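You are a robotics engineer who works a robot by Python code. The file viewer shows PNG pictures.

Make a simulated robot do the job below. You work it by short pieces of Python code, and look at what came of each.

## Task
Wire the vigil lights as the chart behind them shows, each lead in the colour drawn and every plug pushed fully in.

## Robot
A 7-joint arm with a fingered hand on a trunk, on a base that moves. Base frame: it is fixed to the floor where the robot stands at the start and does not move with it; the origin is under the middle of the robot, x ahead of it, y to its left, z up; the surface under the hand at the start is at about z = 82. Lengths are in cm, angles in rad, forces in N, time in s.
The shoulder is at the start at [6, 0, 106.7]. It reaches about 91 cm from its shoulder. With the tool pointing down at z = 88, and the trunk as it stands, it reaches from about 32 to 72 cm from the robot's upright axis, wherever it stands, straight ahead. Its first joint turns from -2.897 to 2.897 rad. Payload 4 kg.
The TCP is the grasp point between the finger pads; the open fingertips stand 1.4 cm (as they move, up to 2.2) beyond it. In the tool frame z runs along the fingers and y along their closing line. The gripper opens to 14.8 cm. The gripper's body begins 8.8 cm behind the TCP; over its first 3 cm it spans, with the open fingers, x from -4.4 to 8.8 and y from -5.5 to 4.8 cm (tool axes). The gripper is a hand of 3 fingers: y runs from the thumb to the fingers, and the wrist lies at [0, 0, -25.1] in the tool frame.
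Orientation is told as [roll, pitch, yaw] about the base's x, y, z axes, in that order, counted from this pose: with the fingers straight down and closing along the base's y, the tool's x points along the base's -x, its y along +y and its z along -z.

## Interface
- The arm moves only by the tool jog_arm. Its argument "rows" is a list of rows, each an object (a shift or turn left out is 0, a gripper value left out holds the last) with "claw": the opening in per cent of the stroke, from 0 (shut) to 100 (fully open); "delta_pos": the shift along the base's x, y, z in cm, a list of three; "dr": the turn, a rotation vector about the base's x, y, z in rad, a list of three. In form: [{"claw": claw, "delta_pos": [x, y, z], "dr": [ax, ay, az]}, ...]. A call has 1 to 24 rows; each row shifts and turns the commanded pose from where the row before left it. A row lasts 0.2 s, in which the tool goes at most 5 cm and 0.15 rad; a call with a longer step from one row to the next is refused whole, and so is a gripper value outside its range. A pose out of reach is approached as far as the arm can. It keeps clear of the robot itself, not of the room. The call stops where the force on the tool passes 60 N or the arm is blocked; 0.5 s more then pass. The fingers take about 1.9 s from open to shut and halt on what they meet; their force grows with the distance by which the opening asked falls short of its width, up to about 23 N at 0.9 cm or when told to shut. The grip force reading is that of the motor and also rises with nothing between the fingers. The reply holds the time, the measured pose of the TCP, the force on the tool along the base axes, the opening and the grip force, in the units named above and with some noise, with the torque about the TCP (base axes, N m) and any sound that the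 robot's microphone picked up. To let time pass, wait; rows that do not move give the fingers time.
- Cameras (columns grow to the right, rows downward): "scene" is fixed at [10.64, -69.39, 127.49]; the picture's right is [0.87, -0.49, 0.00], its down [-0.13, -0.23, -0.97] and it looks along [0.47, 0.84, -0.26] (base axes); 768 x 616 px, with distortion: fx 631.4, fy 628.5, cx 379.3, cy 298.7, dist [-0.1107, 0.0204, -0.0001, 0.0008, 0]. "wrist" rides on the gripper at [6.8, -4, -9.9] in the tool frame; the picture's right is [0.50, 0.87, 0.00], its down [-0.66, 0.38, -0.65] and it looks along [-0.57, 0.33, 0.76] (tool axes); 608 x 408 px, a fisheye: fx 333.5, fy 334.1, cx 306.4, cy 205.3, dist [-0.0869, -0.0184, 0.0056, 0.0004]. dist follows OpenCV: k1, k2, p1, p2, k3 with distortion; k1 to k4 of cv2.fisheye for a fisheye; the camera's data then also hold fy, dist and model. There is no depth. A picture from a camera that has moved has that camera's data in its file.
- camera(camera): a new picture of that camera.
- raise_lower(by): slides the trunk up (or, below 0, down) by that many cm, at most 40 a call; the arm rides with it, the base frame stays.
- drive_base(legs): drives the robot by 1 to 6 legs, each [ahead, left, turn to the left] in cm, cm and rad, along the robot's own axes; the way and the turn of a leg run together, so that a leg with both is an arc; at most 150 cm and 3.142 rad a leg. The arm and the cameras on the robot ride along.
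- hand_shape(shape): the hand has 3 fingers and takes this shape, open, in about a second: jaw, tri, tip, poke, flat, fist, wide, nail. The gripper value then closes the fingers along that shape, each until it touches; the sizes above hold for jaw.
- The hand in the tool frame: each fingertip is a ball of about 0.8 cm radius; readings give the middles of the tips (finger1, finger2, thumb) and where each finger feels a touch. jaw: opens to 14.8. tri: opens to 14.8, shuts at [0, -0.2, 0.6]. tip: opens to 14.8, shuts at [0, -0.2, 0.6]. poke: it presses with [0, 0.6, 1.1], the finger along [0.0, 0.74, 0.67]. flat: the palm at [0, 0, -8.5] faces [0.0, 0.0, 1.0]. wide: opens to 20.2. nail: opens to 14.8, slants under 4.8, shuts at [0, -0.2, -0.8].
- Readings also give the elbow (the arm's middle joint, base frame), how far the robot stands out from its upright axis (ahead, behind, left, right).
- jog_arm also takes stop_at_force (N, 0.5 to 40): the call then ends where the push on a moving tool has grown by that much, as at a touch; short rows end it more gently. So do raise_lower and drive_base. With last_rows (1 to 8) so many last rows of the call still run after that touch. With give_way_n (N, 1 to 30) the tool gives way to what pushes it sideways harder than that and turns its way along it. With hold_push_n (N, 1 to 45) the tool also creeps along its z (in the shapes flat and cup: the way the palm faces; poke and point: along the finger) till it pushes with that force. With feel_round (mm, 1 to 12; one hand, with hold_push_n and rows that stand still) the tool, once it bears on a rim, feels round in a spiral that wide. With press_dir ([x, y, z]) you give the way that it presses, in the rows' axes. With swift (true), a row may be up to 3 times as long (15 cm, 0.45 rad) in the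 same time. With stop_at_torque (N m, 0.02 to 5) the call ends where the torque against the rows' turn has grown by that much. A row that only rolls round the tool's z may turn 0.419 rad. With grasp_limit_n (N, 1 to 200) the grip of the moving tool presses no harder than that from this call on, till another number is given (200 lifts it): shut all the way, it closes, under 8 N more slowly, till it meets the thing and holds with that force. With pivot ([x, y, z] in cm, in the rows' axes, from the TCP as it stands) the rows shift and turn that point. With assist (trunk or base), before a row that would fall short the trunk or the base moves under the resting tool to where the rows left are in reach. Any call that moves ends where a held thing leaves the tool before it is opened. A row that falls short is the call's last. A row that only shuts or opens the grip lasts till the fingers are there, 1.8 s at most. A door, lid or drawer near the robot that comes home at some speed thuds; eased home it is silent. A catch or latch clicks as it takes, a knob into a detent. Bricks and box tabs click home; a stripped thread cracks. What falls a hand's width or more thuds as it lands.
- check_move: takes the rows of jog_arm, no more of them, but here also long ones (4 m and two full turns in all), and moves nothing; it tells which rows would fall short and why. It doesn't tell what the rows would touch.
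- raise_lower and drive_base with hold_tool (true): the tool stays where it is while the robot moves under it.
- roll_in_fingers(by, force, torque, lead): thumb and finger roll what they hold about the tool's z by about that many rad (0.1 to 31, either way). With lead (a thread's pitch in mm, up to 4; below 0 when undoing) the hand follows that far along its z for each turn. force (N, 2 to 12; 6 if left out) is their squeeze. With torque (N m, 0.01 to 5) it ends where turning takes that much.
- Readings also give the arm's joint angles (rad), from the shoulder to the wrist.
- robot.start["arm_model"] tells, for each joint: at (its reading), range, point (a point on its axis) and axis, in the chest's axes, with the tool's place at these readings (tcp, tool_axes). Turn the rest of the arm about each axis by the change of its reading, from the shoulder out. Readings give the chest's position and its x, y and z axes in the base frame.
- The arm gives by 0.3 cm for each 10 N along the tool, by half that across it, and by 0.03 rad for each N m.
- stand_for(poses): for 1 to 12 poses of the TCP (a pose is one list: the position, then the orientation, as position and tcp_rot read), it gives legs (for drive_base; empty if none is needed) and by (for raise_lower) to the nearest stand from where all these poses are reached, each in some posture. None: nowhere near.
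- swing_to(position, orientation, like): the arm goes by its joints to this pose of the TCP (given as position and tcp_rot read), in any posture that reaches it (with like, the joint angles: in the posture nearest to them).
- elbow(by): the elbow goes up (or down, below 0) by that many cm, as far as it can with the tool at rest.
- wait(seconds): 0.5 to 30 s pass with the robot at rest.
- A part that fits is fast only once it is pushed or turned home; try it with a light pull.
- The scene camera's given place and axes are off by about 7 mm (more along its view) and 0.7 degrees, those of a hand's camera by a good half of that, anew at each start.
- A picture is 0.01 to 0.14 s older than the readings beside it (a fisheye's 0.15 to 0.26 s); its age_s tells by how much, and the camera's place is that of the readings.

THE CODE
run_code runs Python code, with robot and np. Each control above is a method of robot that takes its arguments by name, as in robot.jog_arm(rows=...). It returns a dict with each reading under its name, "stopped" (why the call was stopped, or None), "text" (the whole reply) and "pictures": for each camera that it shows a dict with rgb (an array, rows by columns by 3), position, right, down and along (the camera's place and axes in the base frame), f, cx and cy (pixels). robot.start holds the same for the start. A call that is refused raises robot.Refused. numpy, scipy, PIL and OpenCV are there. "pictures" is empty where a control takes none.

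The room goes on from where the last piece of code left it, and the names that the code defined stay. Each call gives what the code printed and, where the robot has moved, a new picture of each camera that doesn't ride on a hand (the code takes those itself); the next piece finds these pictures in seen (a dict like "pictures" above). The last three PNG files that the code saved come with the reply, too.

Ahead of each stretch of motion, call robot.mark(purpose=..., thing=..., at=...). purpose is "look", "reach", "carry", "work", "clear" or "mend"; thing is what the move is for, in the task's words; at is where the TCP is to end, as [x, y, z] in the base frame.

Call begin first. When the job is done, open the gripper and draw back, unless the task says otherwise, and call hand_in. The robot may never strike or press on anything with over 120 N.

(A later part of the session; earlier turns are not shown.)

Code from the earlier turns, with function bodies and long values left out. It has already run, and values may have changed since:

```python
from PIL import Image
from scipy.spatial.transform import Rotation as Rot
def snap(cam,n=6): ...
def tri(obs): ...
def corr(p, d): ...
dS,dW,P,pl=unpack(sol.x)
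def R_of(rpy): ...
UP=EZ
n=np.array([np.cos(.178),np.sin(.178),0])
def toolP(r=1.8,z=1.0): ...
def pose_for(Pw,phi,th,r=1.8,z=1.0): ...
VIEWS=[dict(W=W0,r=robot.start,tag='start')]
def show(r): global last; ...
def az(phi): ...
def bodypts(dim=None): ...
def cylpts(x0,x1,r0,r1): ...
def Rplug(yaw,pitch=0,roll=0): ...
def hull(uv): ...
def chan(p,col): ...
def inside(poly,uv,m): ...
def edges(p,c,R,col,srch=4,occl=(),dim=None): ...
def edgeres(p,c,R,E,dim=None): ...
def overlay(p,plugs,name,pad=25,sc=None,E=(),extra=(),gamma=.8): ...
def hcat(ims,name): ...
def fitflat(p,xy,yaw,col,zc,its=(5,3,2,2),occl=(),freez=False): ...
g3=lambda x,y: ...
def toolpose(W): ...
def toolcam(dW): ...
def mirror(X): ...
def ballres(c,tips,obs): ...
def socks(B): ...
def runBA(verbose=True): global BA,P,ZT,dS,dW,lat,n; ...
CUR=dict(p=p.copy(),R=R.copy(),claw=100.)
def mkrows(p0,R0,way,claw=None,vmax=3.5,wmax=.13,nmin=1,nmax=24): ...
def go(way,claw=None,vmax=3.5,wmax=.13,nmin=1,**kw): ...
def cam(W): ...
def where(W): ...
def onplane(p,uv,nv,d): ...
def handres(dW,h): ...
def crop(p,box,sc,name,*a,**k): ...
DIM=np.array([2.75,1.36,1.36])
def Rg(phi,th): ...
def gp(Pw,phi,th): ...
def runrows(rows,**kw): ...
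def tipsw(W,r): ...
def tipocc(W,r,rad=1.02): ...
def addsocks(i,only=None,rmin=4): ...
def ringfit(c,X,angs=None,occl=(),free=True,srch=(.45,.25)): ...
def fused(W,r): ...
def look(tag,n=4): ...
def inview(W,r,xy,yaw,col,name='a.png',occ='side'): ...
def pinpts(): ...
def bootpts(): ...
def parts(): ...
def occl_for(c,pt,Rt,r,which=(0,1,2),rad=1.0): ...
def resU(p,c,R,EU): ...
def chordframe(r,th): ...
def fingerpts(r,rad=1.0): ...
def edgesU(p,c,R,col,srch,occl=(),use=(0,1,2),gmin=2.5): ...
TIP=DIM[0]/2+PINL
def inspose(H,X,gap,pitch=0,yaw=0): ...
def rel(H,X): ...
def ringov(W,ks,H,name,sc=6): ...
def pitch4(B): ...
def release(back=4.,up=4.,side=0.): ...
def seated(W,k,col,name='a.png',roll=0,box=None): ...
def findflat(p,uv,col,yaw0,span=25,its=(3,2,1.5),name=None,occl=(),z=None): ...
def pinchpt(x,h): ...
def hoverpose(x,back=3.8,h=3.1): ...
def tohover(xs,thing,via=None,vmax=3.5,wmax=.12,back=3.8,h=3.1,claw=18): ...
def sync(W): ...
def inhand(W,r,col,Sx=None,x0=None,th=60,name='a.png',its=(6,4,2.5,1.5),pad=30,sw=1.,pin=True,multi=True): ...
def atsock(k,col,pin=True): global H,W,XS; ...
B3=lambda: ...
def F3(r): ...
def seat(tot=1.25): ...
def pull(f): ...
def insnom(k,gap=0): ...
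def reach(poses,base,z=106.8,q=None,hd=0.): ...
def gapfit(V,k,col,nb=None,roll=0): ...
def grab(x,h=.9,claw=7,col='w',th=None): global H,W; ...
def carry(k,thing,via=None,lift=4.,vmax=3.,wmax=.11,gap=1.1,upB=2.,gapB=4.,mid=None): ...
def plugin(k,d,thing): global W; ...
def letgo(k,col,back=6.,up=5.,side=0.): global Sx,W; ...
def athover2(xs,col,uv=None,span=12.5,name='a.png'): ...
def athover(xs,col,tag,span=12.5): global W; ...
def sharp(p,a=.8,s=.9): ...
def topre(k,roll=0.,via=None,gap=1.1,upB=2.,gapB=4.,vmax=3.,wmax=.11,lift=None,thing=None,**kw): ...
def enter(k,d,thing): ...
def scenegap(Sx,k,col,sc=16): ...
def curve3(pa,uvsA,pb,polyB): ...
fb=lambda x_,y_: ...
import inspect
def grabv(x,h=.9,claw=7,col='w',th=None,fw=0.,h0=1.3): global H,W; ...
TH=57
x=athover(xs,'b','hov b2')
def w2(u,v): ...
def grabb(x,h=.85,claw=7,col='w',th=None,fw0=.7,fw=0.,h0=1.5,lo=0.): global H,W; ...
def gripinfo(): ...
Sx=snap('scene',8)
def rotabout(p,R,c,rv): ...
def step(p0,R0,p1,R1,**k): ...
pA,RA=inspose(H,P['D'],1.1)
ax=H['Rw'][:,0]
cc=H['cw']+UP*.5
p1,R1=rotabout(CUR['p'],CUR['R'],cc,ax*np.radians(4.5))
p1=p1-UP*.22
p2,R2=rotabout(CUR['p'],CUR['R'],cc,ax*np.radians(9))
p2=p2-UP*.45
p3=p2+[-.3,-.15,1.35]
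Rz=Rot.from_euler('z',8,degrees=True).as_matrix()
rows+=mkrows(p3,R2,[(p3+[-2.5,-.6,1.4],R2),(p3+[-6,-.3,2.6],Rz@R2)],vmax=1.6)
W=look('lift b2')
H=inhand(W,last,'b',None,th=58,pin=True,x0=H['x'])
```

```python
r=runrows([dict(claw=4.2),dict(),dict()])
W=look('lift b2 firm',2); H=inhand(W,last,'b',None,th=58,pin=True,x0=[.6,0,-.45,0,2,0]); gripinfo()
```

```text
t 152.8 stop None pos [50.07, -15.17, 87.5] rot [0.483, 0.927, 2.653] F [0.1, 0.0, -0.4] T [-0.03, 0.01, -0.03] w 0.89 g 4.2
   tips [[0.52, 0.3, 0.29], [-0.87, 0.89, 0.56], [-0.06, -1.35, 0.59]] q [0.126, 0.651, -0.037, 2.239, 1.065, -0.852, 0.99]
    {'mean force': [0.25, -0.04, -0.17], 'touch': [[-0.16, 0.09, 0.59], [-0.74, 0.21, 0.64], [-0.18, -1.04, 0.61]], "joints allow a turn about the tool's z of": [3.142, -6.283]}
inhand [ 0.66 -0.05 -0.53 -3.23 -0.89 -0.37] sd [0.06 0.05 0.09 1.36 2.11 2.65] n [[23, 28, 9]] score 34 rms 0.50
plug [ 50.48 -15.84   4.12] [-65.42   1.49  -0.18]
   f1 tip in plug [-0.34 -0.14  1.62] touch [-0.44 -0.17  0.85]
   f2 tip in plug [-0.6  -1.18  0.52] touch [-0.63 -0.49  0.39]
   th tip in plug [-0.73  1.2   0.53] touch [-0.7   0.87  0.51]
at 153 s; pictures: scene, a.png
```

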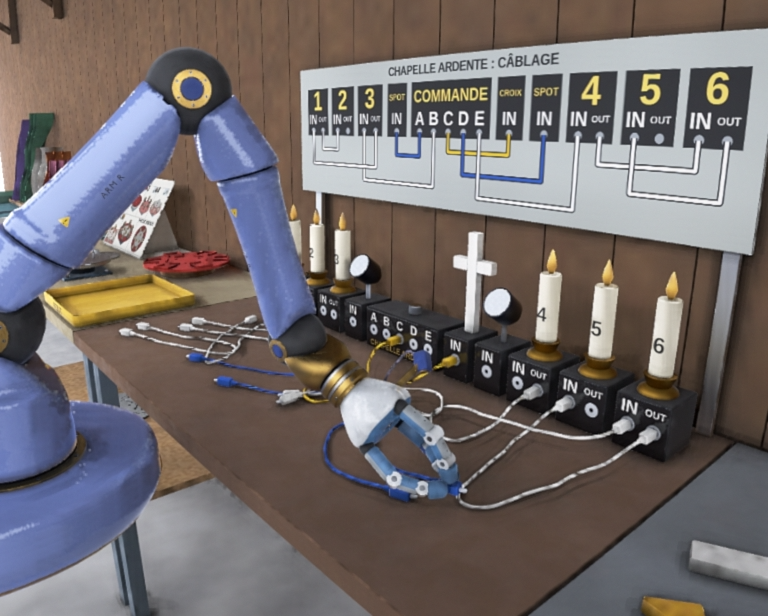

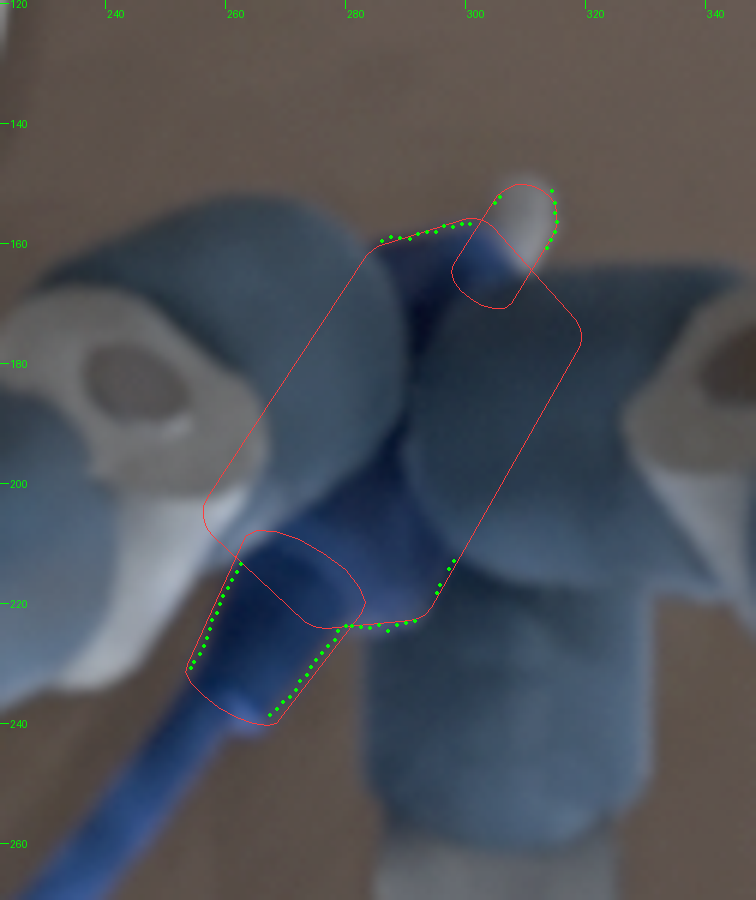

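```python
way=[gp([49,-9,94],-48,58),gp([48.5,4,97.5],-20,58),gp([50,16,96],2,58)]
r=go(way,vmax=3.2,wmax=.11)
W=look('mid b2',3); Wt=W; Sx=snap('scene',4)
Image.fromarray((255*(W['rgb']/255.)**.8).astype(np.uint8)).resize((1824,1224),Image.BICUBIC).save('b.png')
```

```text
t 154.8 stop None pos [49.01, -1.81, 97.2] rot [0.68, 0.822, -2.876] F [-0.4, -0.2, -0.6] T [0.01, 0.02, -0.03] w 0.83 g 5.5
   tips [[0.43, 0.21, 0.18], [-0.97, 0.81, 0.58], [0.03, -1.41, 0.63]] q [-0.002, 0.194, 0.026, 2.559, 0.819, -0.717, 0.705]
    {'touch': [[-0.28, 0.23, 0.66], [-0.69, 0.35, 0.61], [-0.18, -0.98, 0.64]], 'out of reach, approached as far as the arm can': 'row 7 (row 7: joint 4 at its end (1 is at the shoulder); short by 2.0 cm and 0.07 rad)', "joints allow a turn about the tool's z of": [2.269, -3.84]}
at 155 s; pictures: scene, b.png
```

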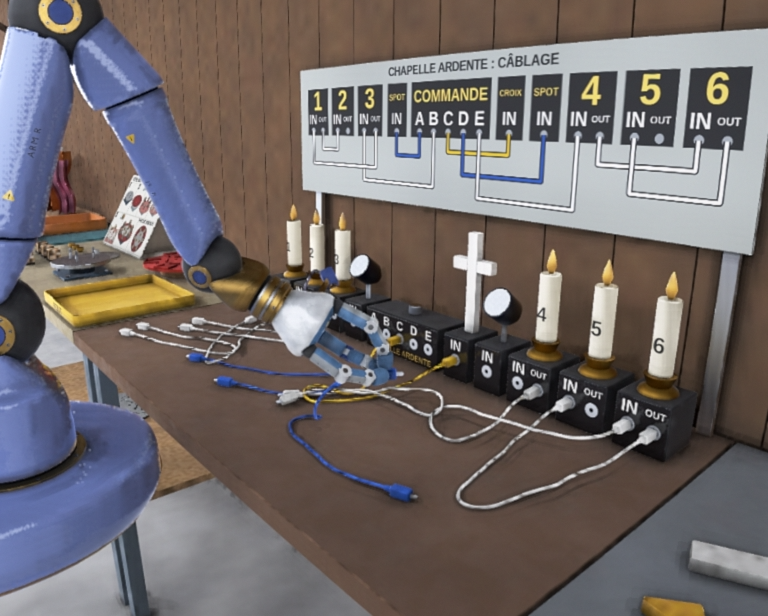

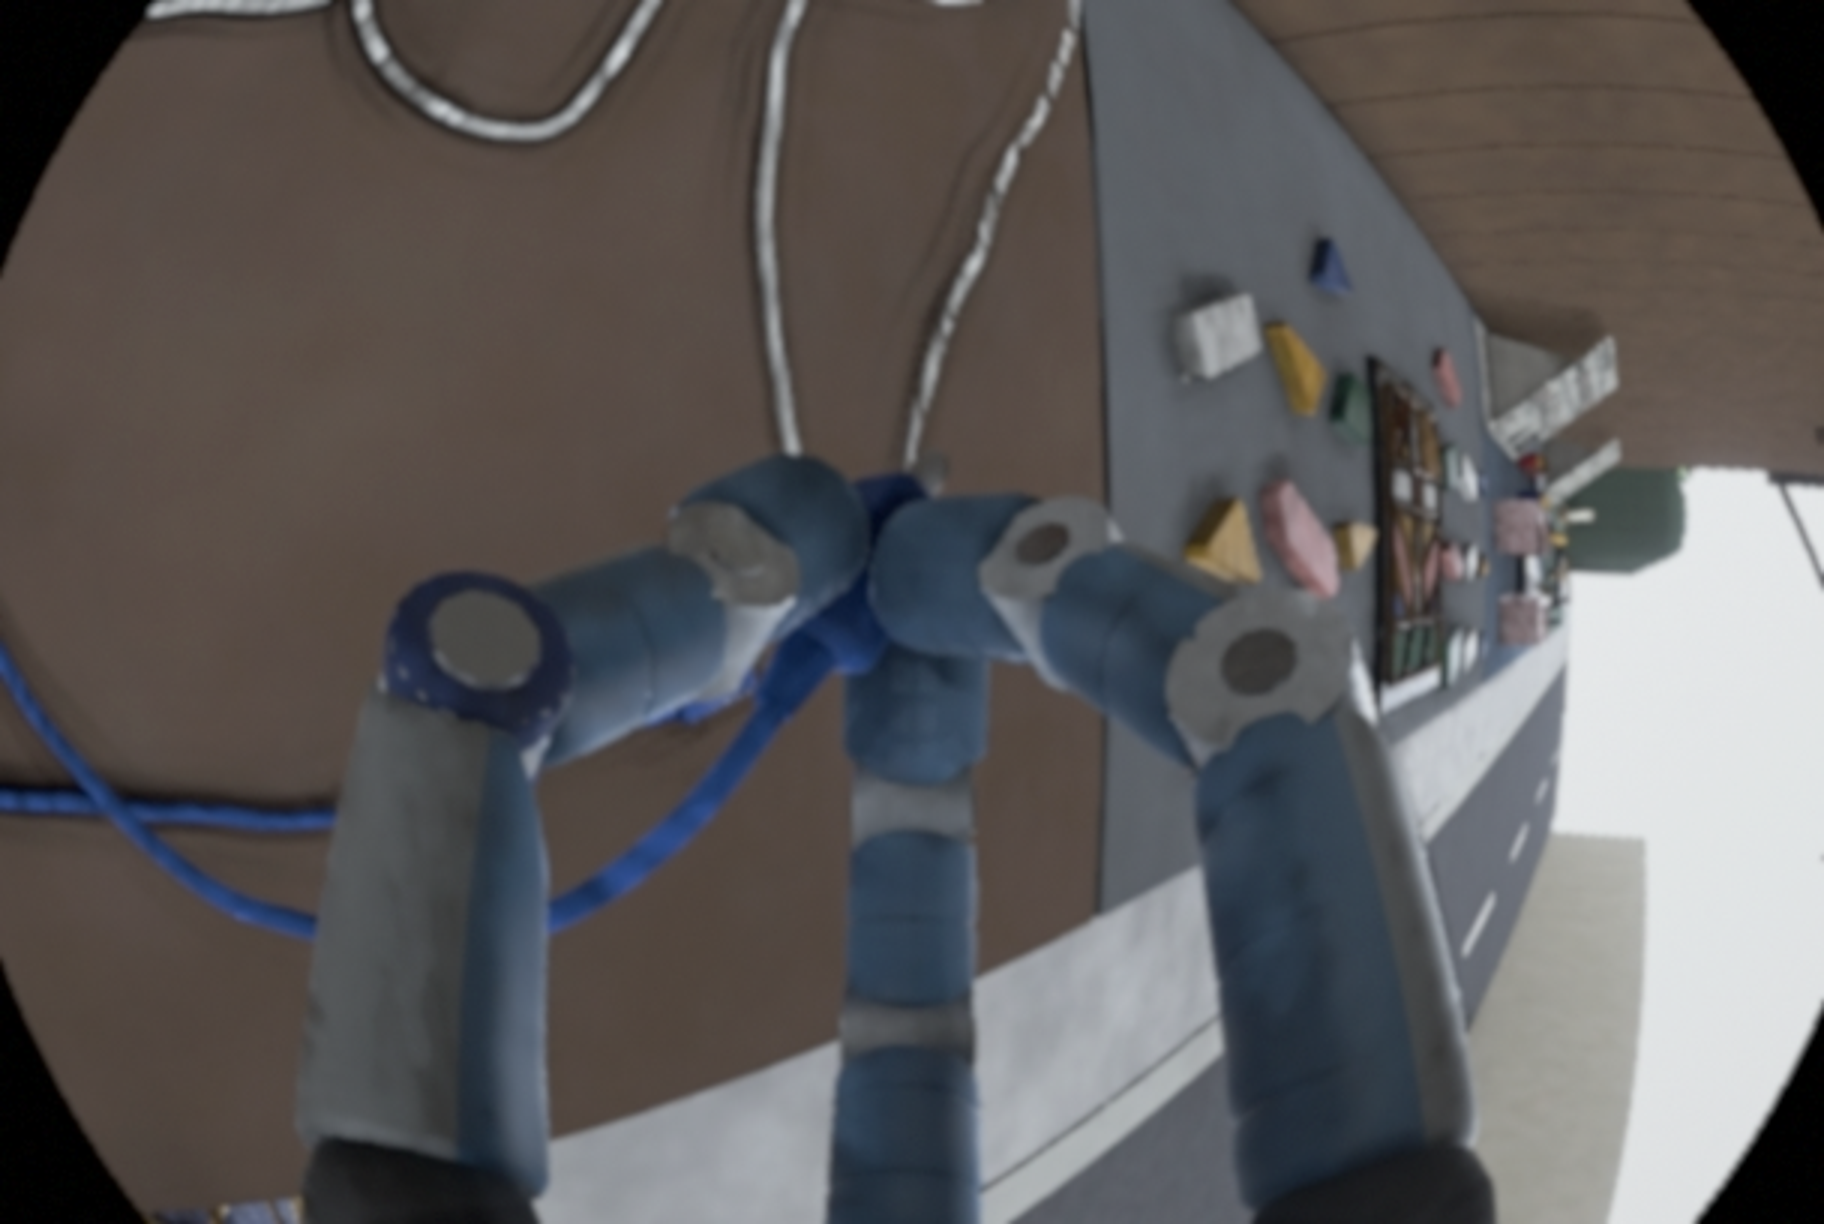

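```python
def short(r): return any(k.startswith('out of reach') for k in r)
_runrows0=runrows
def runrows(rows,**kw):
    r=_runrows0(rows,**kw)
    if short(r): CUR['p']=np.array(r['position']);CUR['R']=R_of(r['tcp_rot'])
    return r
def okrows(rows):
    ck=rows if len(rows)<=24 else [dict(delta_pos=np.sum([q.get('delta_pos',[0,0,0]) for q in rows[i:i+3]],0).tolist(),dr=np.sum([q.get('dr',[0,0,0]) for q in rows[i:i+3]],0).tolist()) for i in range(0,len(rows),3)]
    t=robot.check_move(rows=ck)['text']
    if not t.startswith('every row'): print('CHECK:',t); return False
    return True
def go(way,claw=None,vmax=3.5,wmax=.13,nmin=1,force=False,**kw):
    rows=mkrows(CUR['p'],CUR['R'],way,claw,vmax,wmax,nmin)
    if not okrows(rows) and not force: raise RuntimeError('path falls short')
    for i in range(0,len(rows),24):
        r=runrows(rows[i:i+24],**kw)
        if r['stopped'] or short(r): break
    return r
sync(W)
r=go([gp([52.5,8,96.5],-14,52),gp([53,18.5,94.5],2,50)],vmax=3.2,wmax=.11)
W=look('mid b2 b',4); Wt=W; Sx=snap('scene',4)
Image.fromarray((255*(W['rgb']/255.)**.8).astype(np.uint8)).resize((1824,1224),Image.BICUBIC).save('b.png')
```

```text
t 156.9 stop None pos [53.09, 18.54, 95.46] rot [0.535, 0.727, -2.381] F [0.0, 0.0, 0.1] T [-0.04, 0.03, 0.01] w 0.82 g 5.5
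   tips [[0.43, 0.27, 0.27], [-0.97, 0.81, 0.58], [0.03, -1.41, 0.63]] q [-0.12, 0.244, 0.197, 2.416, 0.593, -0.445, 0.649]
    {'touch': [[-0.21, 0.28, 0.59], [-0.67, 0.3, 0.63], [-0.19, -0.98, 0.65]], "joints allow a turn about the tool's z of": [4.014, -6.283]}
at 157 s; pictures: scene, b.png
```

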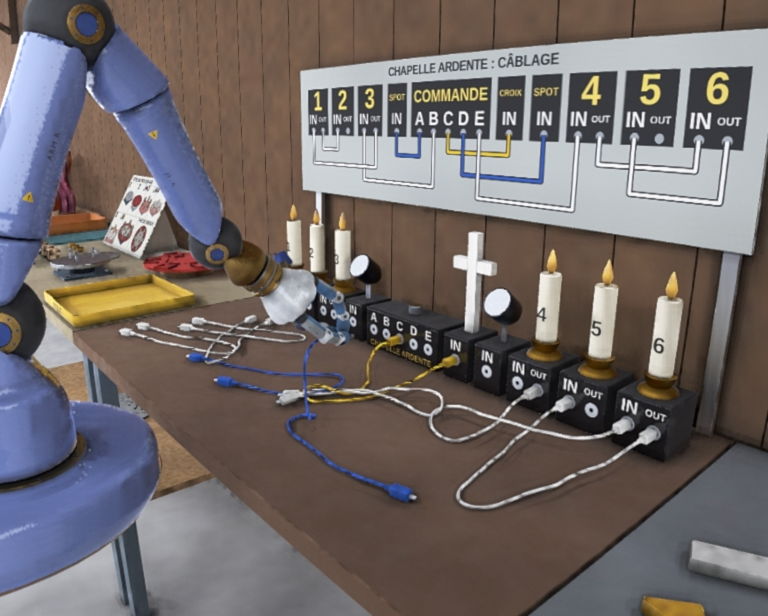

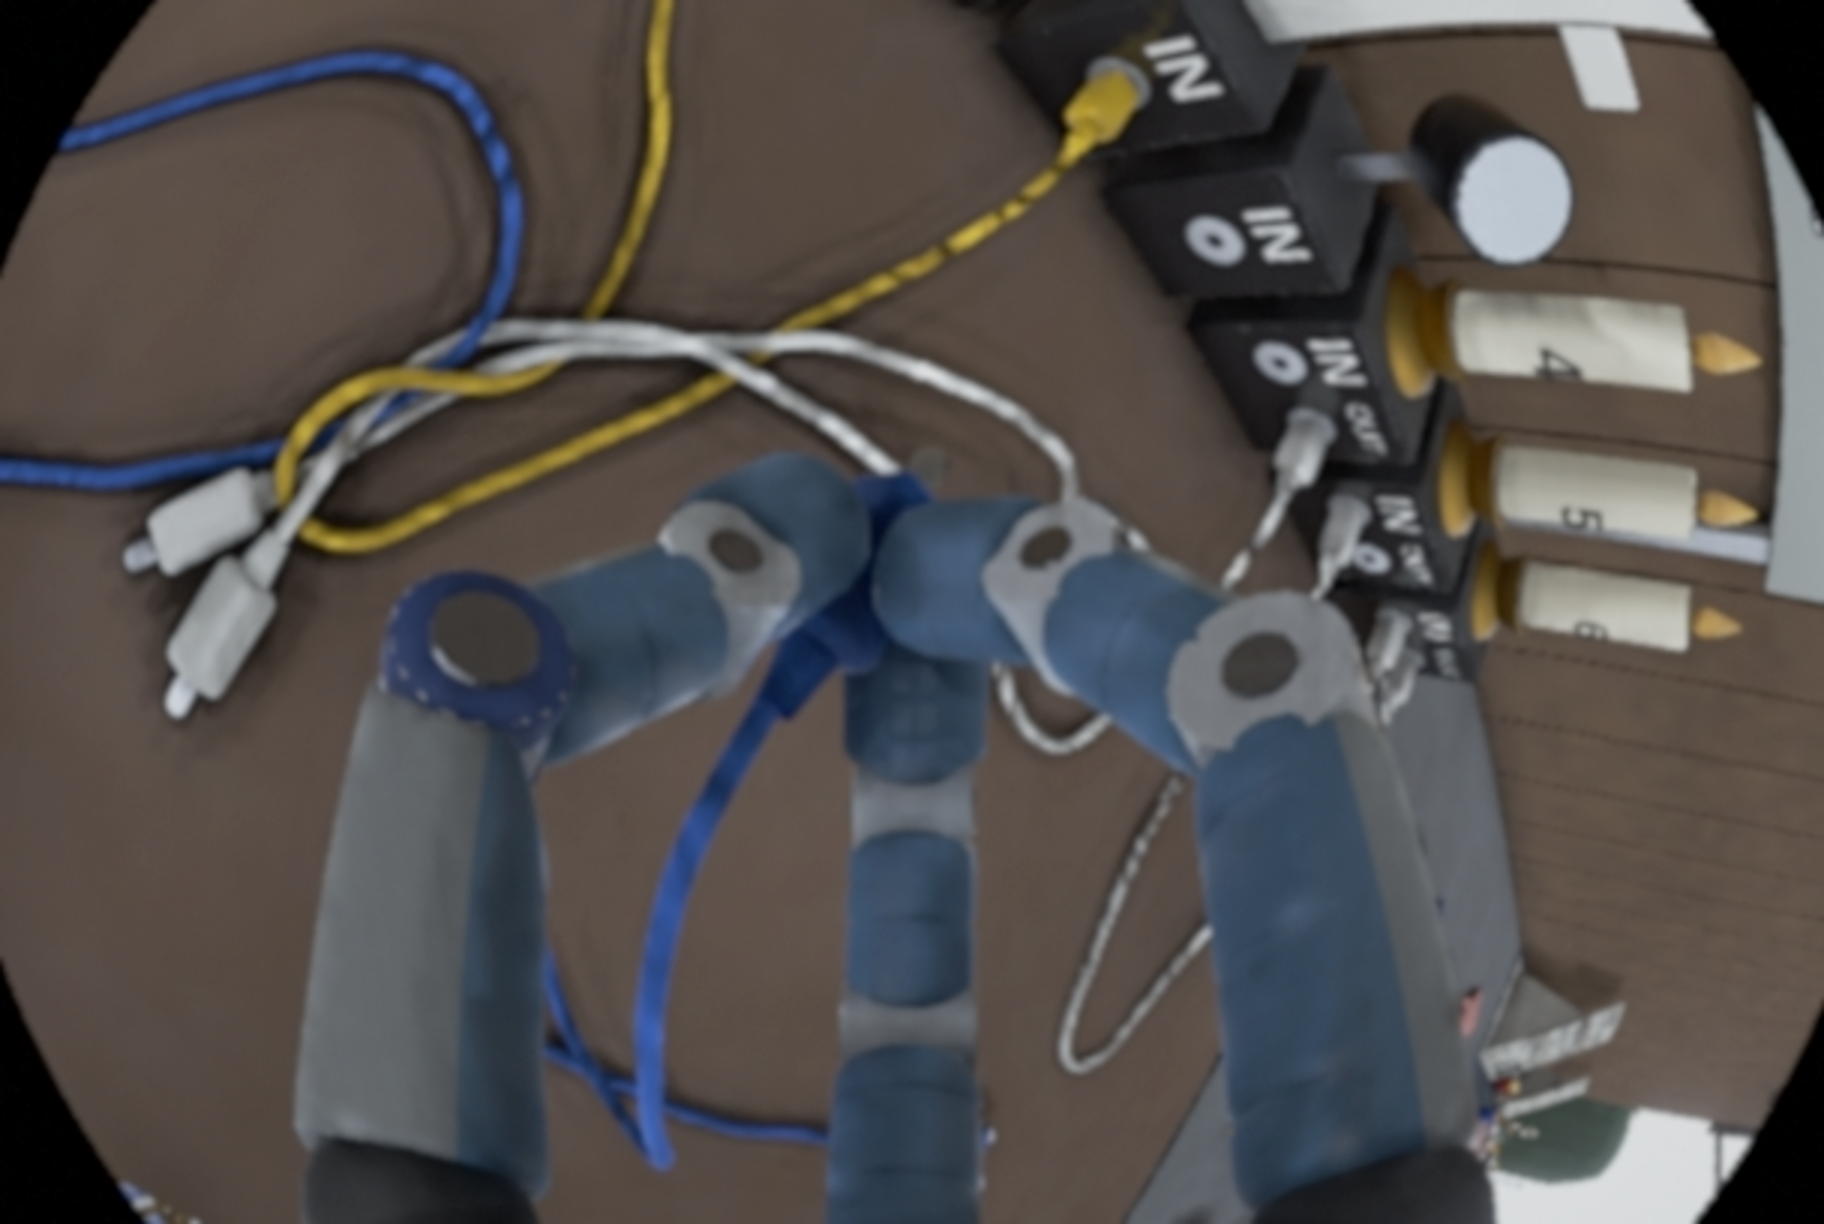

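```python
TH=58
H=inhand(W,last,'b',None,th=58,pin=True,x0=H['x'],name=None)
r=topre('D',roll=16,upB=2.6,gapB=4.5,vmax=3.0)
d=atsock('D','b')
Image.fromarray(W['rgb']).resize((1216,816),Image.BICUBIC).save('b.png')
```

```text
inhand [ 0.62 -0.03 -0.52 -2.57 -0.64  0.05] sd [0.05 0.05 0.08 1.43 2.2  2.9 ] n [[24, 17, 8]] score 34 rms 0.46
t 159.2 stop None pos [70.13, 28.06, 86.99] rot [0.321, 1.016, -2.407] F [0.6, -0.5, 1.0] T [-0.01, 0.01, -0.02] w 0.87 g 6.7
   tips [[0.38, 0.3, 0.19], [-1.04, 0.69, 0.62], [0.09, -1.41, 0.65]] q [0.07, 0.89, 0.415, 1.813, 0.045, -0.543, 0.983]
    {'touch': [[-0.27, 0.2, 0.57], [-0.64, 0.29, 0.56], [-0.19, -0.97, 0.63]], "joints allow a turn about the tool's z of": [3.84, -6.283]}
tool(cam) [70.14 28.1  86.96] minus cmd [-0.15  0.01 -0.16] minus reading [ 0.01  0.04 -0.03] rot err [ 0.29  0.26 -0.13]
inhand [ 0.57 -0.01 -0.33  0.39  0.39 -1.15] sd [0.05 0.04 0.06 1.18 1.73 3.  ] n [[25, 25, 19]] score 44 rms 0.37
ring off [0.11 0.05] R 1.127 rms 0.009
tip rel (in,left,up) [-1.31  0.02 -0.01] yaw err 0.8 pitch 1.1 roll 13.3
at 159 s; pictures: scene, a.png, b.png
```

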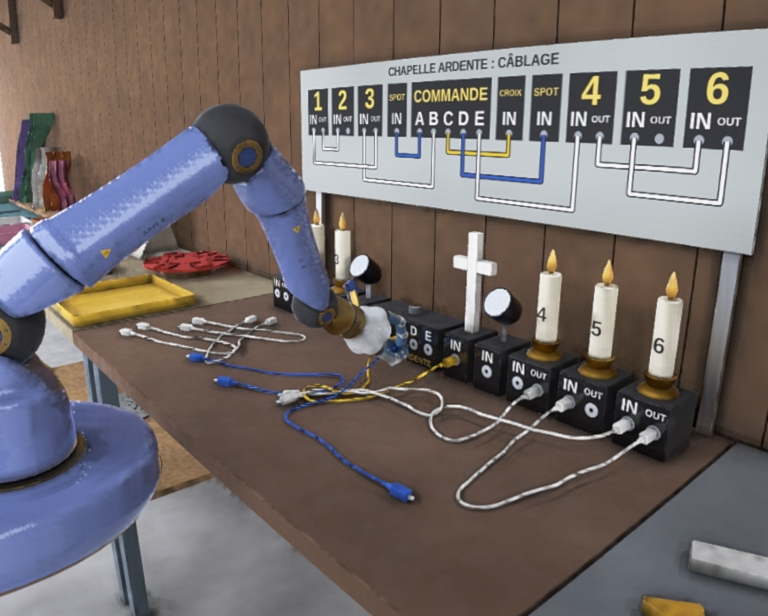

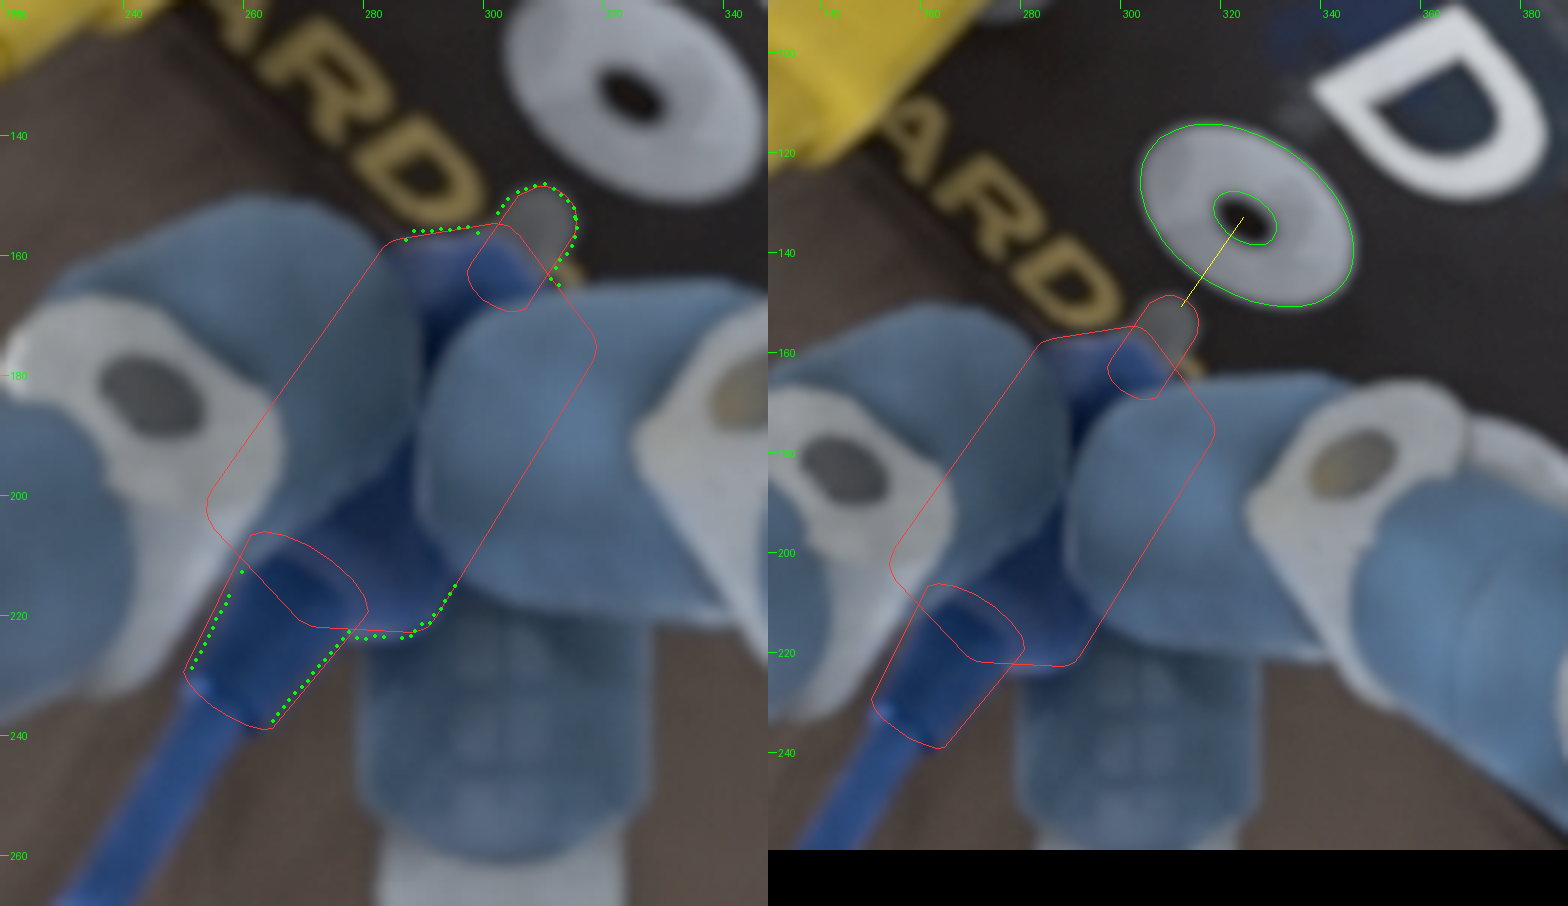

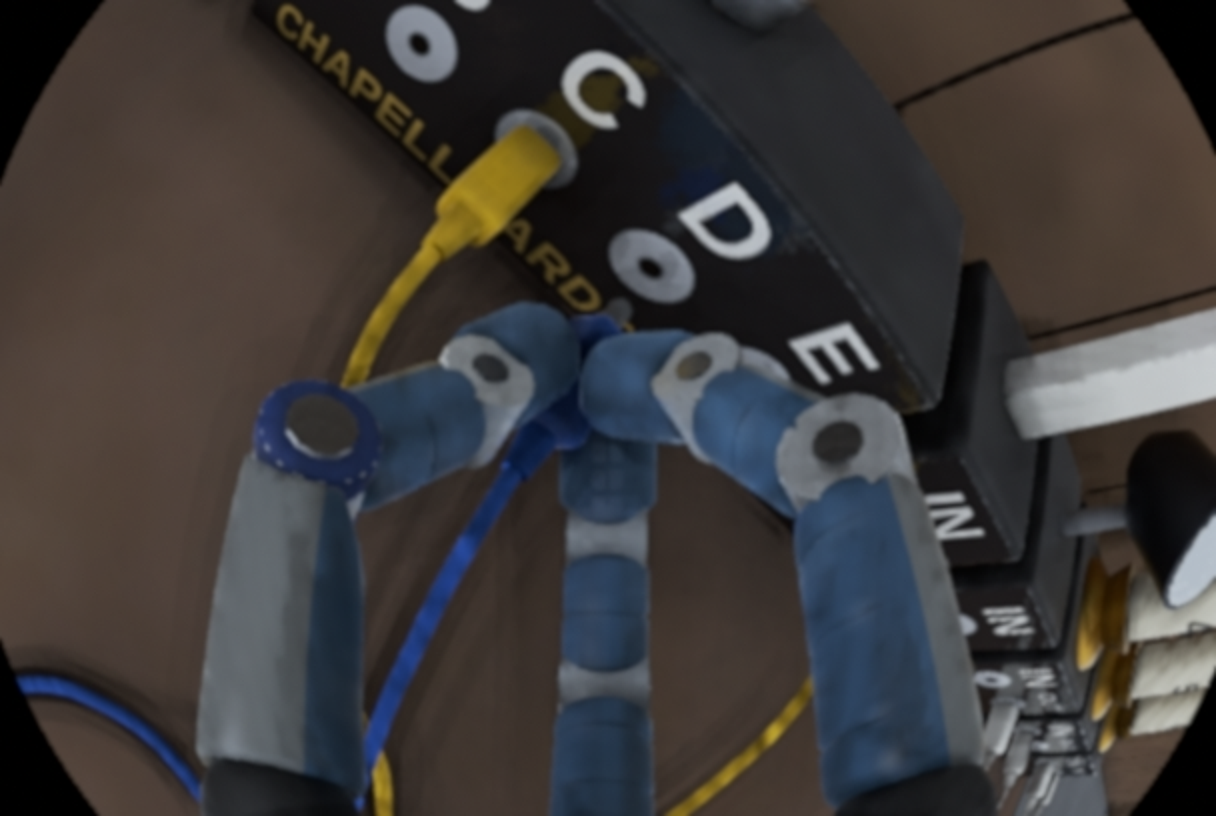

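```python
def seat(tot=1.25):
    rows=[dict(delta_pos=(n*tot/8).tolist()) for _ in range(8)]+[dict(),dict()]
    if last['grasp_force']<9 and CUR['claw']>2.1: runrows([dict(claw=max(0,CUR['claw']-2.3)),dict()])
    r=runrows(rows,stop_at_force=20); f=F3(r); print('F',f,'heard',r.get('heard')); return r,f
ok=plugin('D',d,'right blue lead, first plug into socket D')
```

```text
t 161.5 stop None pos [71.73, 28.37, 86.94] rot [0.321, 1.016, -2.407] F [-2.2, -0.3, 0.6] T [-0.02, 0.03, 0.02] w 0.91 g 7.8
   tips [[0.26, 0.24, 0.26], [-1.04, 0.69, 0.62], [0.09, -1.41, 0.65]] q [0.061, 0.916, 0.41, 1.745, 0.047, -0.501, 0.976]
    {'mean force': [-2.36, -1.07, 0.56], 'touch': [[-0.16, 0.01, 0.64], [-0.85, 0.3, 0.64], [-0.22, -1.0, 0.57]], "joints allow a turn about the tool's z of": [4.014, -6.283]}
F [-2.52 -0.61  0.56] travel [ 1.63  0.01 -0.05]
t 162.1 stop None pos [71.75, 28.37, 86.99] rot [0.323, 1.016, -2.403] F [-2.1, -0.2, 0.2] T [0.02, 0.01, 0.01] w 0.92 g 12.0
   tips [[0.29, 0.13, 0.08], [-1.04, 0.69, 0.62], [-0.04, -1.24, 0.6]] q [0.061, 0.916, 0.41, 1.744, 0.047, -0.503, 0.976]
    {'mean force': [-2.66, -0.55, 0.57], 'touch': [[-0.24, 0.26, 0.88], [-0.81, 0.33, 0.54], [-0.19, -1.0, 0.52]], "joints allow a turn about the tool's z of": [4.014, -6.283]}
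t 164.6 stop None pos [72.62, 28.56, 87.16] rot [0.321, 1.013, -2.403] F [-11.1, -3.3, 2.5] T [-0.04, 0.05, 0.03] w 0.96 g 12.5
   tips [[0.17, 0.02, 0.12], [-0.94, 0.7, 0.52], [-0.04, -1.24, 0.6]] q [0.052, 0.93, 0.407, 1.702, 0.051, -0.471, 0.97]
    {'mean force': [-10.49, -3.16, 2.04], 'touch': [[-0.21, 0.09, 0.93], [-0.87, 0.29, 0.49], [-0.17, -1.01, 0.57]], "joints allow a turn about the tool's z of": [4.014, -6.283], 'heard': 'snap'}
F [-10.89  -1.16   2.04] heard snap
t 166.1 stop None pos [72.4, 28.54, 87.06] rot [0.323, 1.017, -2.403] F [1.7, 1.0, 3.0] T [0.01, -0.02, -0.03] w 0.83 g 11.7
   tips [[0.33, 0.24, 0.17], [-1.01, 0.77, 0.62], [-0.04, -1.24, 0.6]] q [0.054, 0.927, 0.408, 1.716, 0.052, -0.489, 0.972]
    {'mean force': [1.87, 0.33, 2.4], 'touch': [[-0.22, 0.3, 0.94], [-0.68, 0.36, 0.62], [-0.16, -0.94, 0.59]], "joints allow a turn about the tool's z of": [4.014, -6.283]}
pull F [ 1.9  -0.02  2.4 ]
OK [-2.13 -0.28  1.2 ]
at 166 s; pictures: scene, b.png
```

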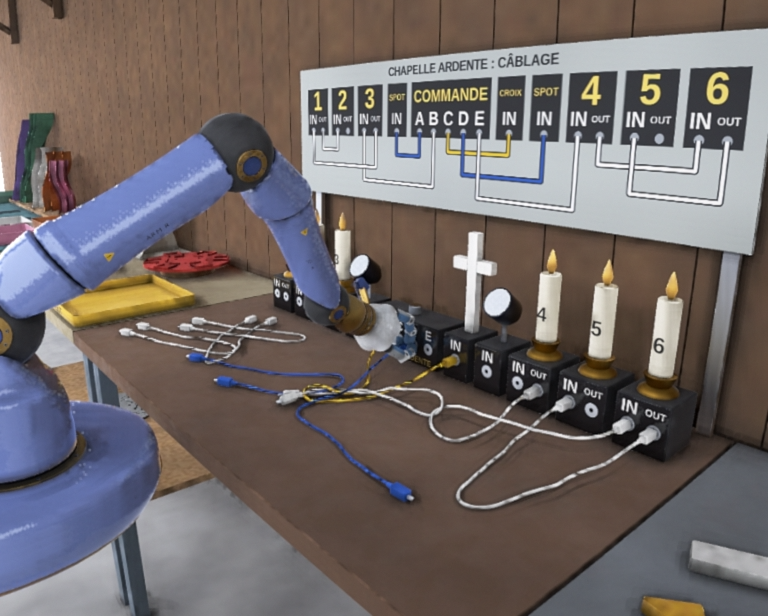

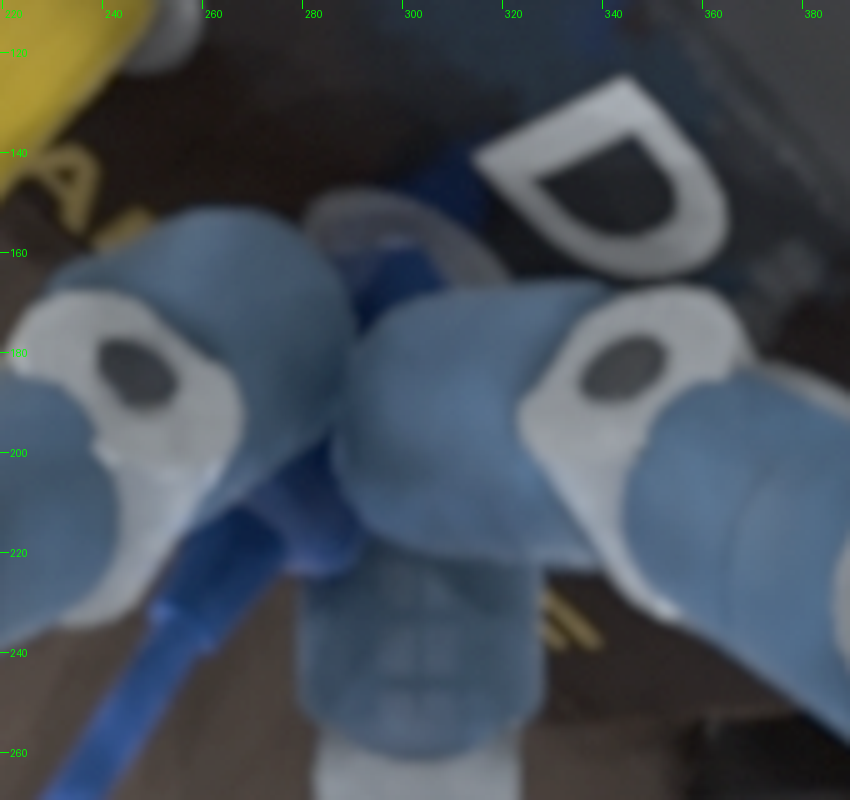

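```python
letgo('D','b',back=7,up=7,side=-3)
cs=corr(Sx,dS)
xb1,im1=findflat(cs,(400,492),'b',-62,name='c.png')
crop(sharp(Sx),(200,330,540,520),5,'b.png',20)
```

```text
t 169.0 stop None pos [65.93, 24.4, 93.95] rot [0.321, 1.016, -2.405] F [-0.3, 0.3, 0.0] T [0.02, 0.0, 0.01] w 2.75 g 0.1
   tips [[1.79, 1.01, 0.53], [-1.85, 0.99, 0.54], [0.08, -2.08, 0.6]] q [0.223, 0.648, 0.497, 2.032, -0.009, -0.497, 1.044]
    {"joints allow a turn about the tool's z of": [4.014, -6.283]}
tool(cam) [65.92 24.41 93.87] minus cmd [-0.15  0.19 -0.26] minus reading [-0.01  0.01 -0.08] rot err [ 0.25  0.19 -0.12]
after D D gap 0.19 yaw -0.1 pitch -0.4 roll 12.1 ring off [0.24 0.06] 33
plug [ 47.85  -9.17 -76.28] score 60/79 rms 0.37
at 169 s; pictures: scene, a.png, c.png, b.png
```

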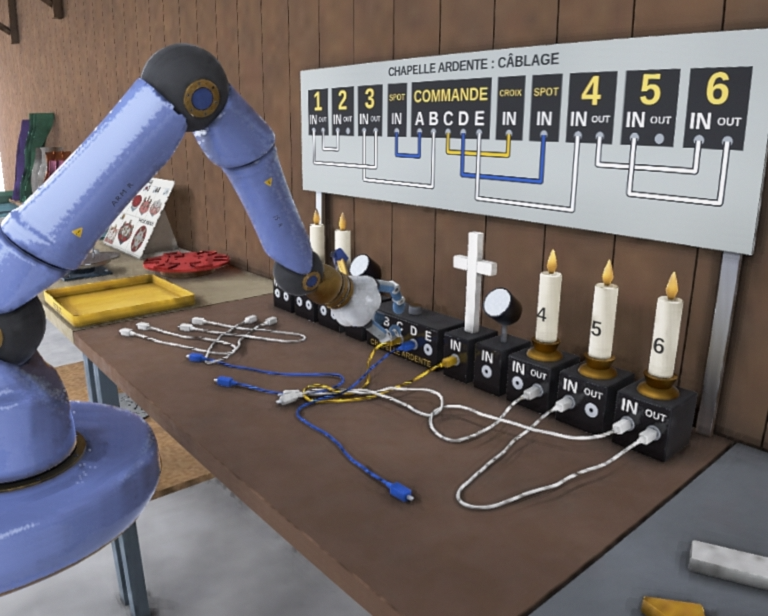

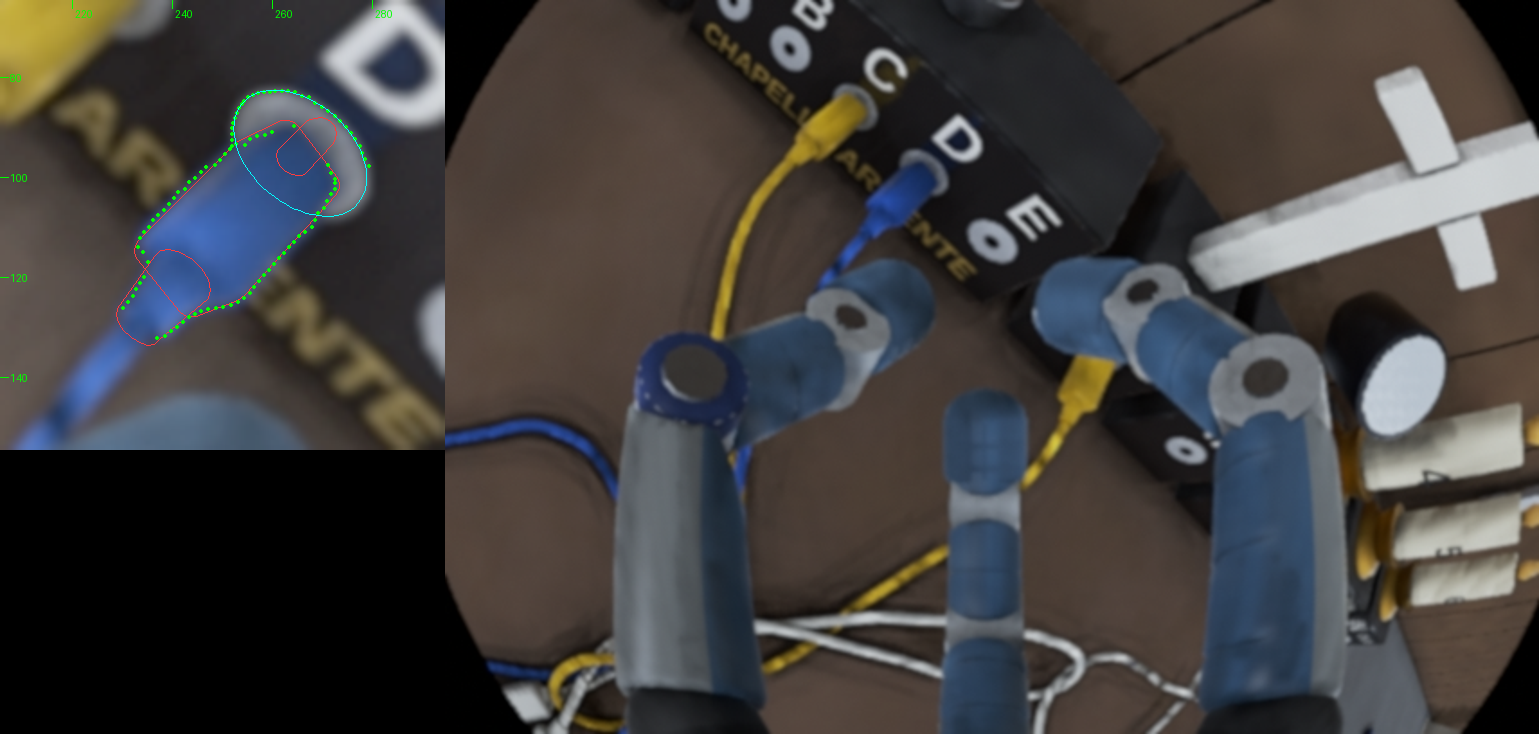

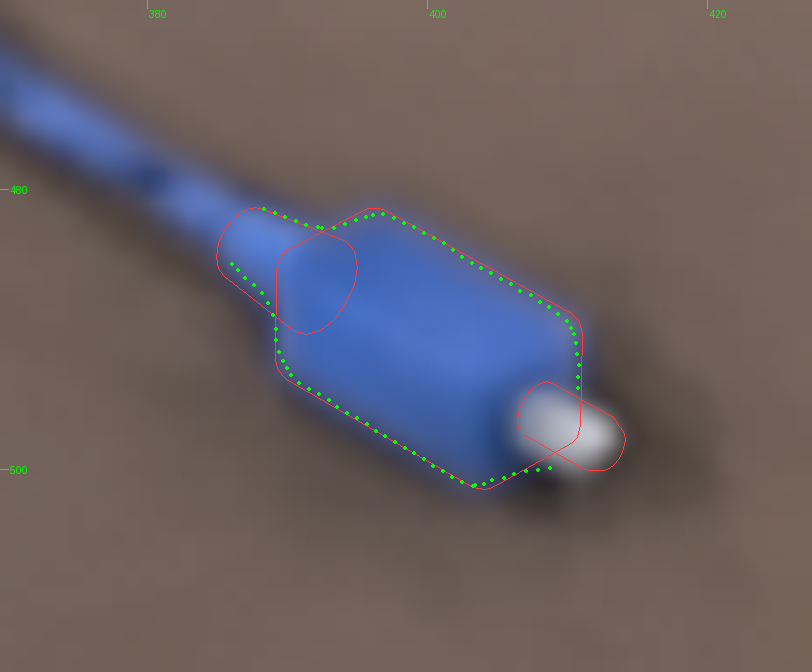

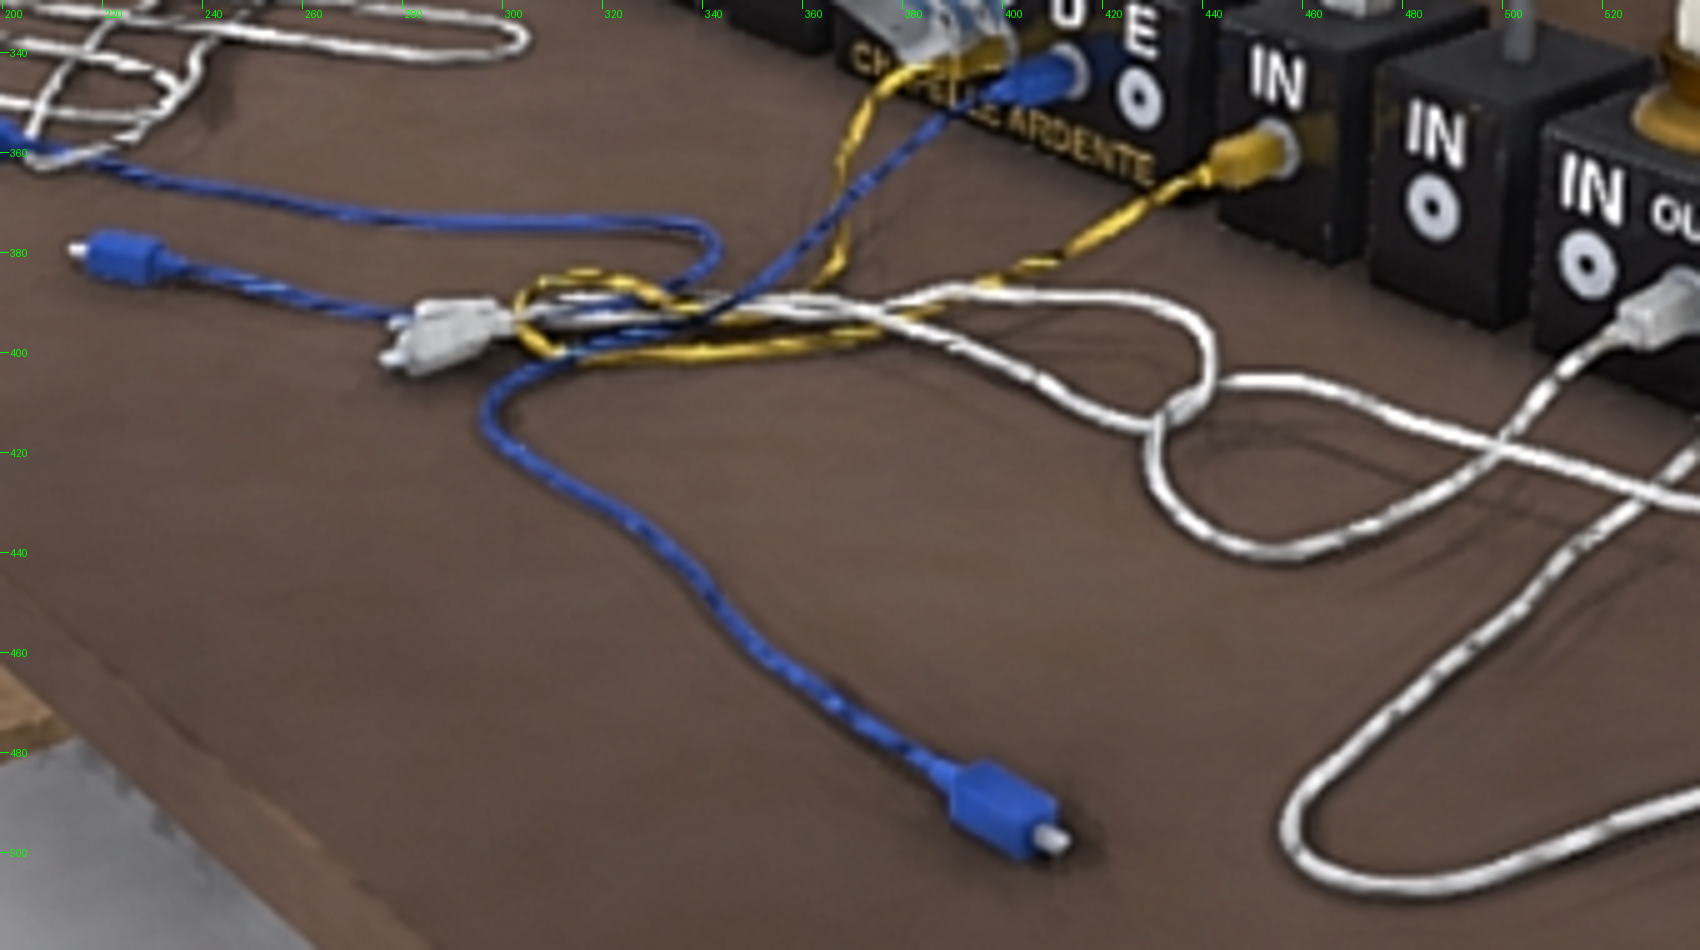

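```python
Sx=snap('scene',14); cs=corr(Sx,dS); cw_=cam(Wt)
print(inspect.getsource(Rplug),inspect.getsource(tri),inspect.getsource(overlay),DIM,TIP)
for nm,a,b in [('f1 pin',(138/3,556/3),(279,394)),('f2 pin',(178/3,700/3),(277.5,401)),('f2 tail',(275/3,545/3),(301,394))]:
    print(nm,tri([(cw_,np.array(a)),(cs,np.array(b))]))
print(robot.start['arm_model'])
crop(Wt,(20,100,200,260),8,'a.png',20,gamma=.8)
crop(sharp(Sx),(265,365,385,420),15,'c.png',10,gamma=1.2)
```

```text
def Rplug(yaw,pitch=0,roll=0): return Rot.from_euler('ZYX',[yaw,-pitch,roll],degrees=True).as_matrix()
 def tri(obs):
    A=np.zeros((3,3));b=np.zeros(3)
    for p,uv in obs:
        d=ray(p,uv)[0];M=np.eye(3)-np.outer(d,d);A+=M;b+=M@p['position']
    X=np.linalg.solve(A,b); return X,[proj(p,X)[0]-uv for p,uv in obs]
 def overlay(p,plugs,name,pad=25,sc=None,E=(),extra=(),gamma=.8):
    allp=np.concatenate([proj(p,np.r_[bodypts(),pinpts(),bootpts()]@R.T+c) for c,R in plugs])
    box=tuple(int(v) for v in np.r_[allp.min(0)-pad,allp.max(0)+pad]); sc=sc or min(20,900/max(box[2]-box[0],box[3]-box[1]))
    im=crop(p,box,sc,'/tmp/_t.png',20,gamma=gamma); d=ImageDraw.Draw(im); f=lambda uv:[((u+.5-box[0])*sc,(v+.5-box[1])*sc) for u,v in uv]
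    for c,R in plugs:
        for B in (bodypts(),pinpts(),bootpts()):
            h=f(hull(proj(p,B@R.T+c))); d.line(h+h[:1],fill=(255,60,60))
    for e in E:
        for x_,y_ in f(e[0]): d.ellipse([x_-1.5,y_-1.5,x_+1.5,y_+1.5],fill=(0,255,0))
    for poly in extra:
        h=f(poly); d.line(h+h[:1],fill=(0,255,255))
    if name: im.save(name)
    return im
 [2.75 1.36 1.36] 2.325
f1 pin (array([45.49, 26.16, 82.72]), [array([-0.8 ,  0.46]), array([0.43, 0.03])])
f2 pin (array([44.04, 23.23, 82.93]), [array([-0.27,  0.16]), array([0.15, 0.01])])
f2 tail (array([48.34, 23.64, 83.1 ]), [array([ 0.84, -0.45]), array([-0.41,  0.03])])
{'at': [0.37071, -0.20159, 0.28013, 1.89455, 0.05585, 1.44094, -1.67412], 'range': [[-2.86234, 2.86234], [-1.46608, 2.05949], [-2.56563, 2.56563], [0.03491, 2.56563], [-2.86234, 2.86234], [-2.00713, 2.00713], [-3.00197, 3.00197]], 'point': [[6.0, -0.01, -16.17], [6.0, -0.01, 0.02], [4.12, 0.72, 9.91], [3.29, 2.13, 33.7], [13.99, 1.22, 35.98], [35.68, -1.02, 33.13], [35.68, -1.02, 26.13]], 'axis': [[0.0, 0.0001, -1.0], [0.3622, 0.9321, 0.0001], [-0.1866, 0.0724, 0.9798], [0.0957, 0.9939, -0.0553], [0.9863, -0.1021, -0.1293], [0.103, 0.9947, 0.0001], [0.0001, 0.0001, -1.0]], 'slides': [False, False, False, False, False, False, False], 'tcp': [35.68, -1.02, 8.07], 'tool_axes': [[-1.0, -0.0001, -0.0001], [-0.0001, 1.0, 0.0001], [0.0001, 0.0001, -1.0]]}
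at 169 s; pictures: a.png, c.png
```

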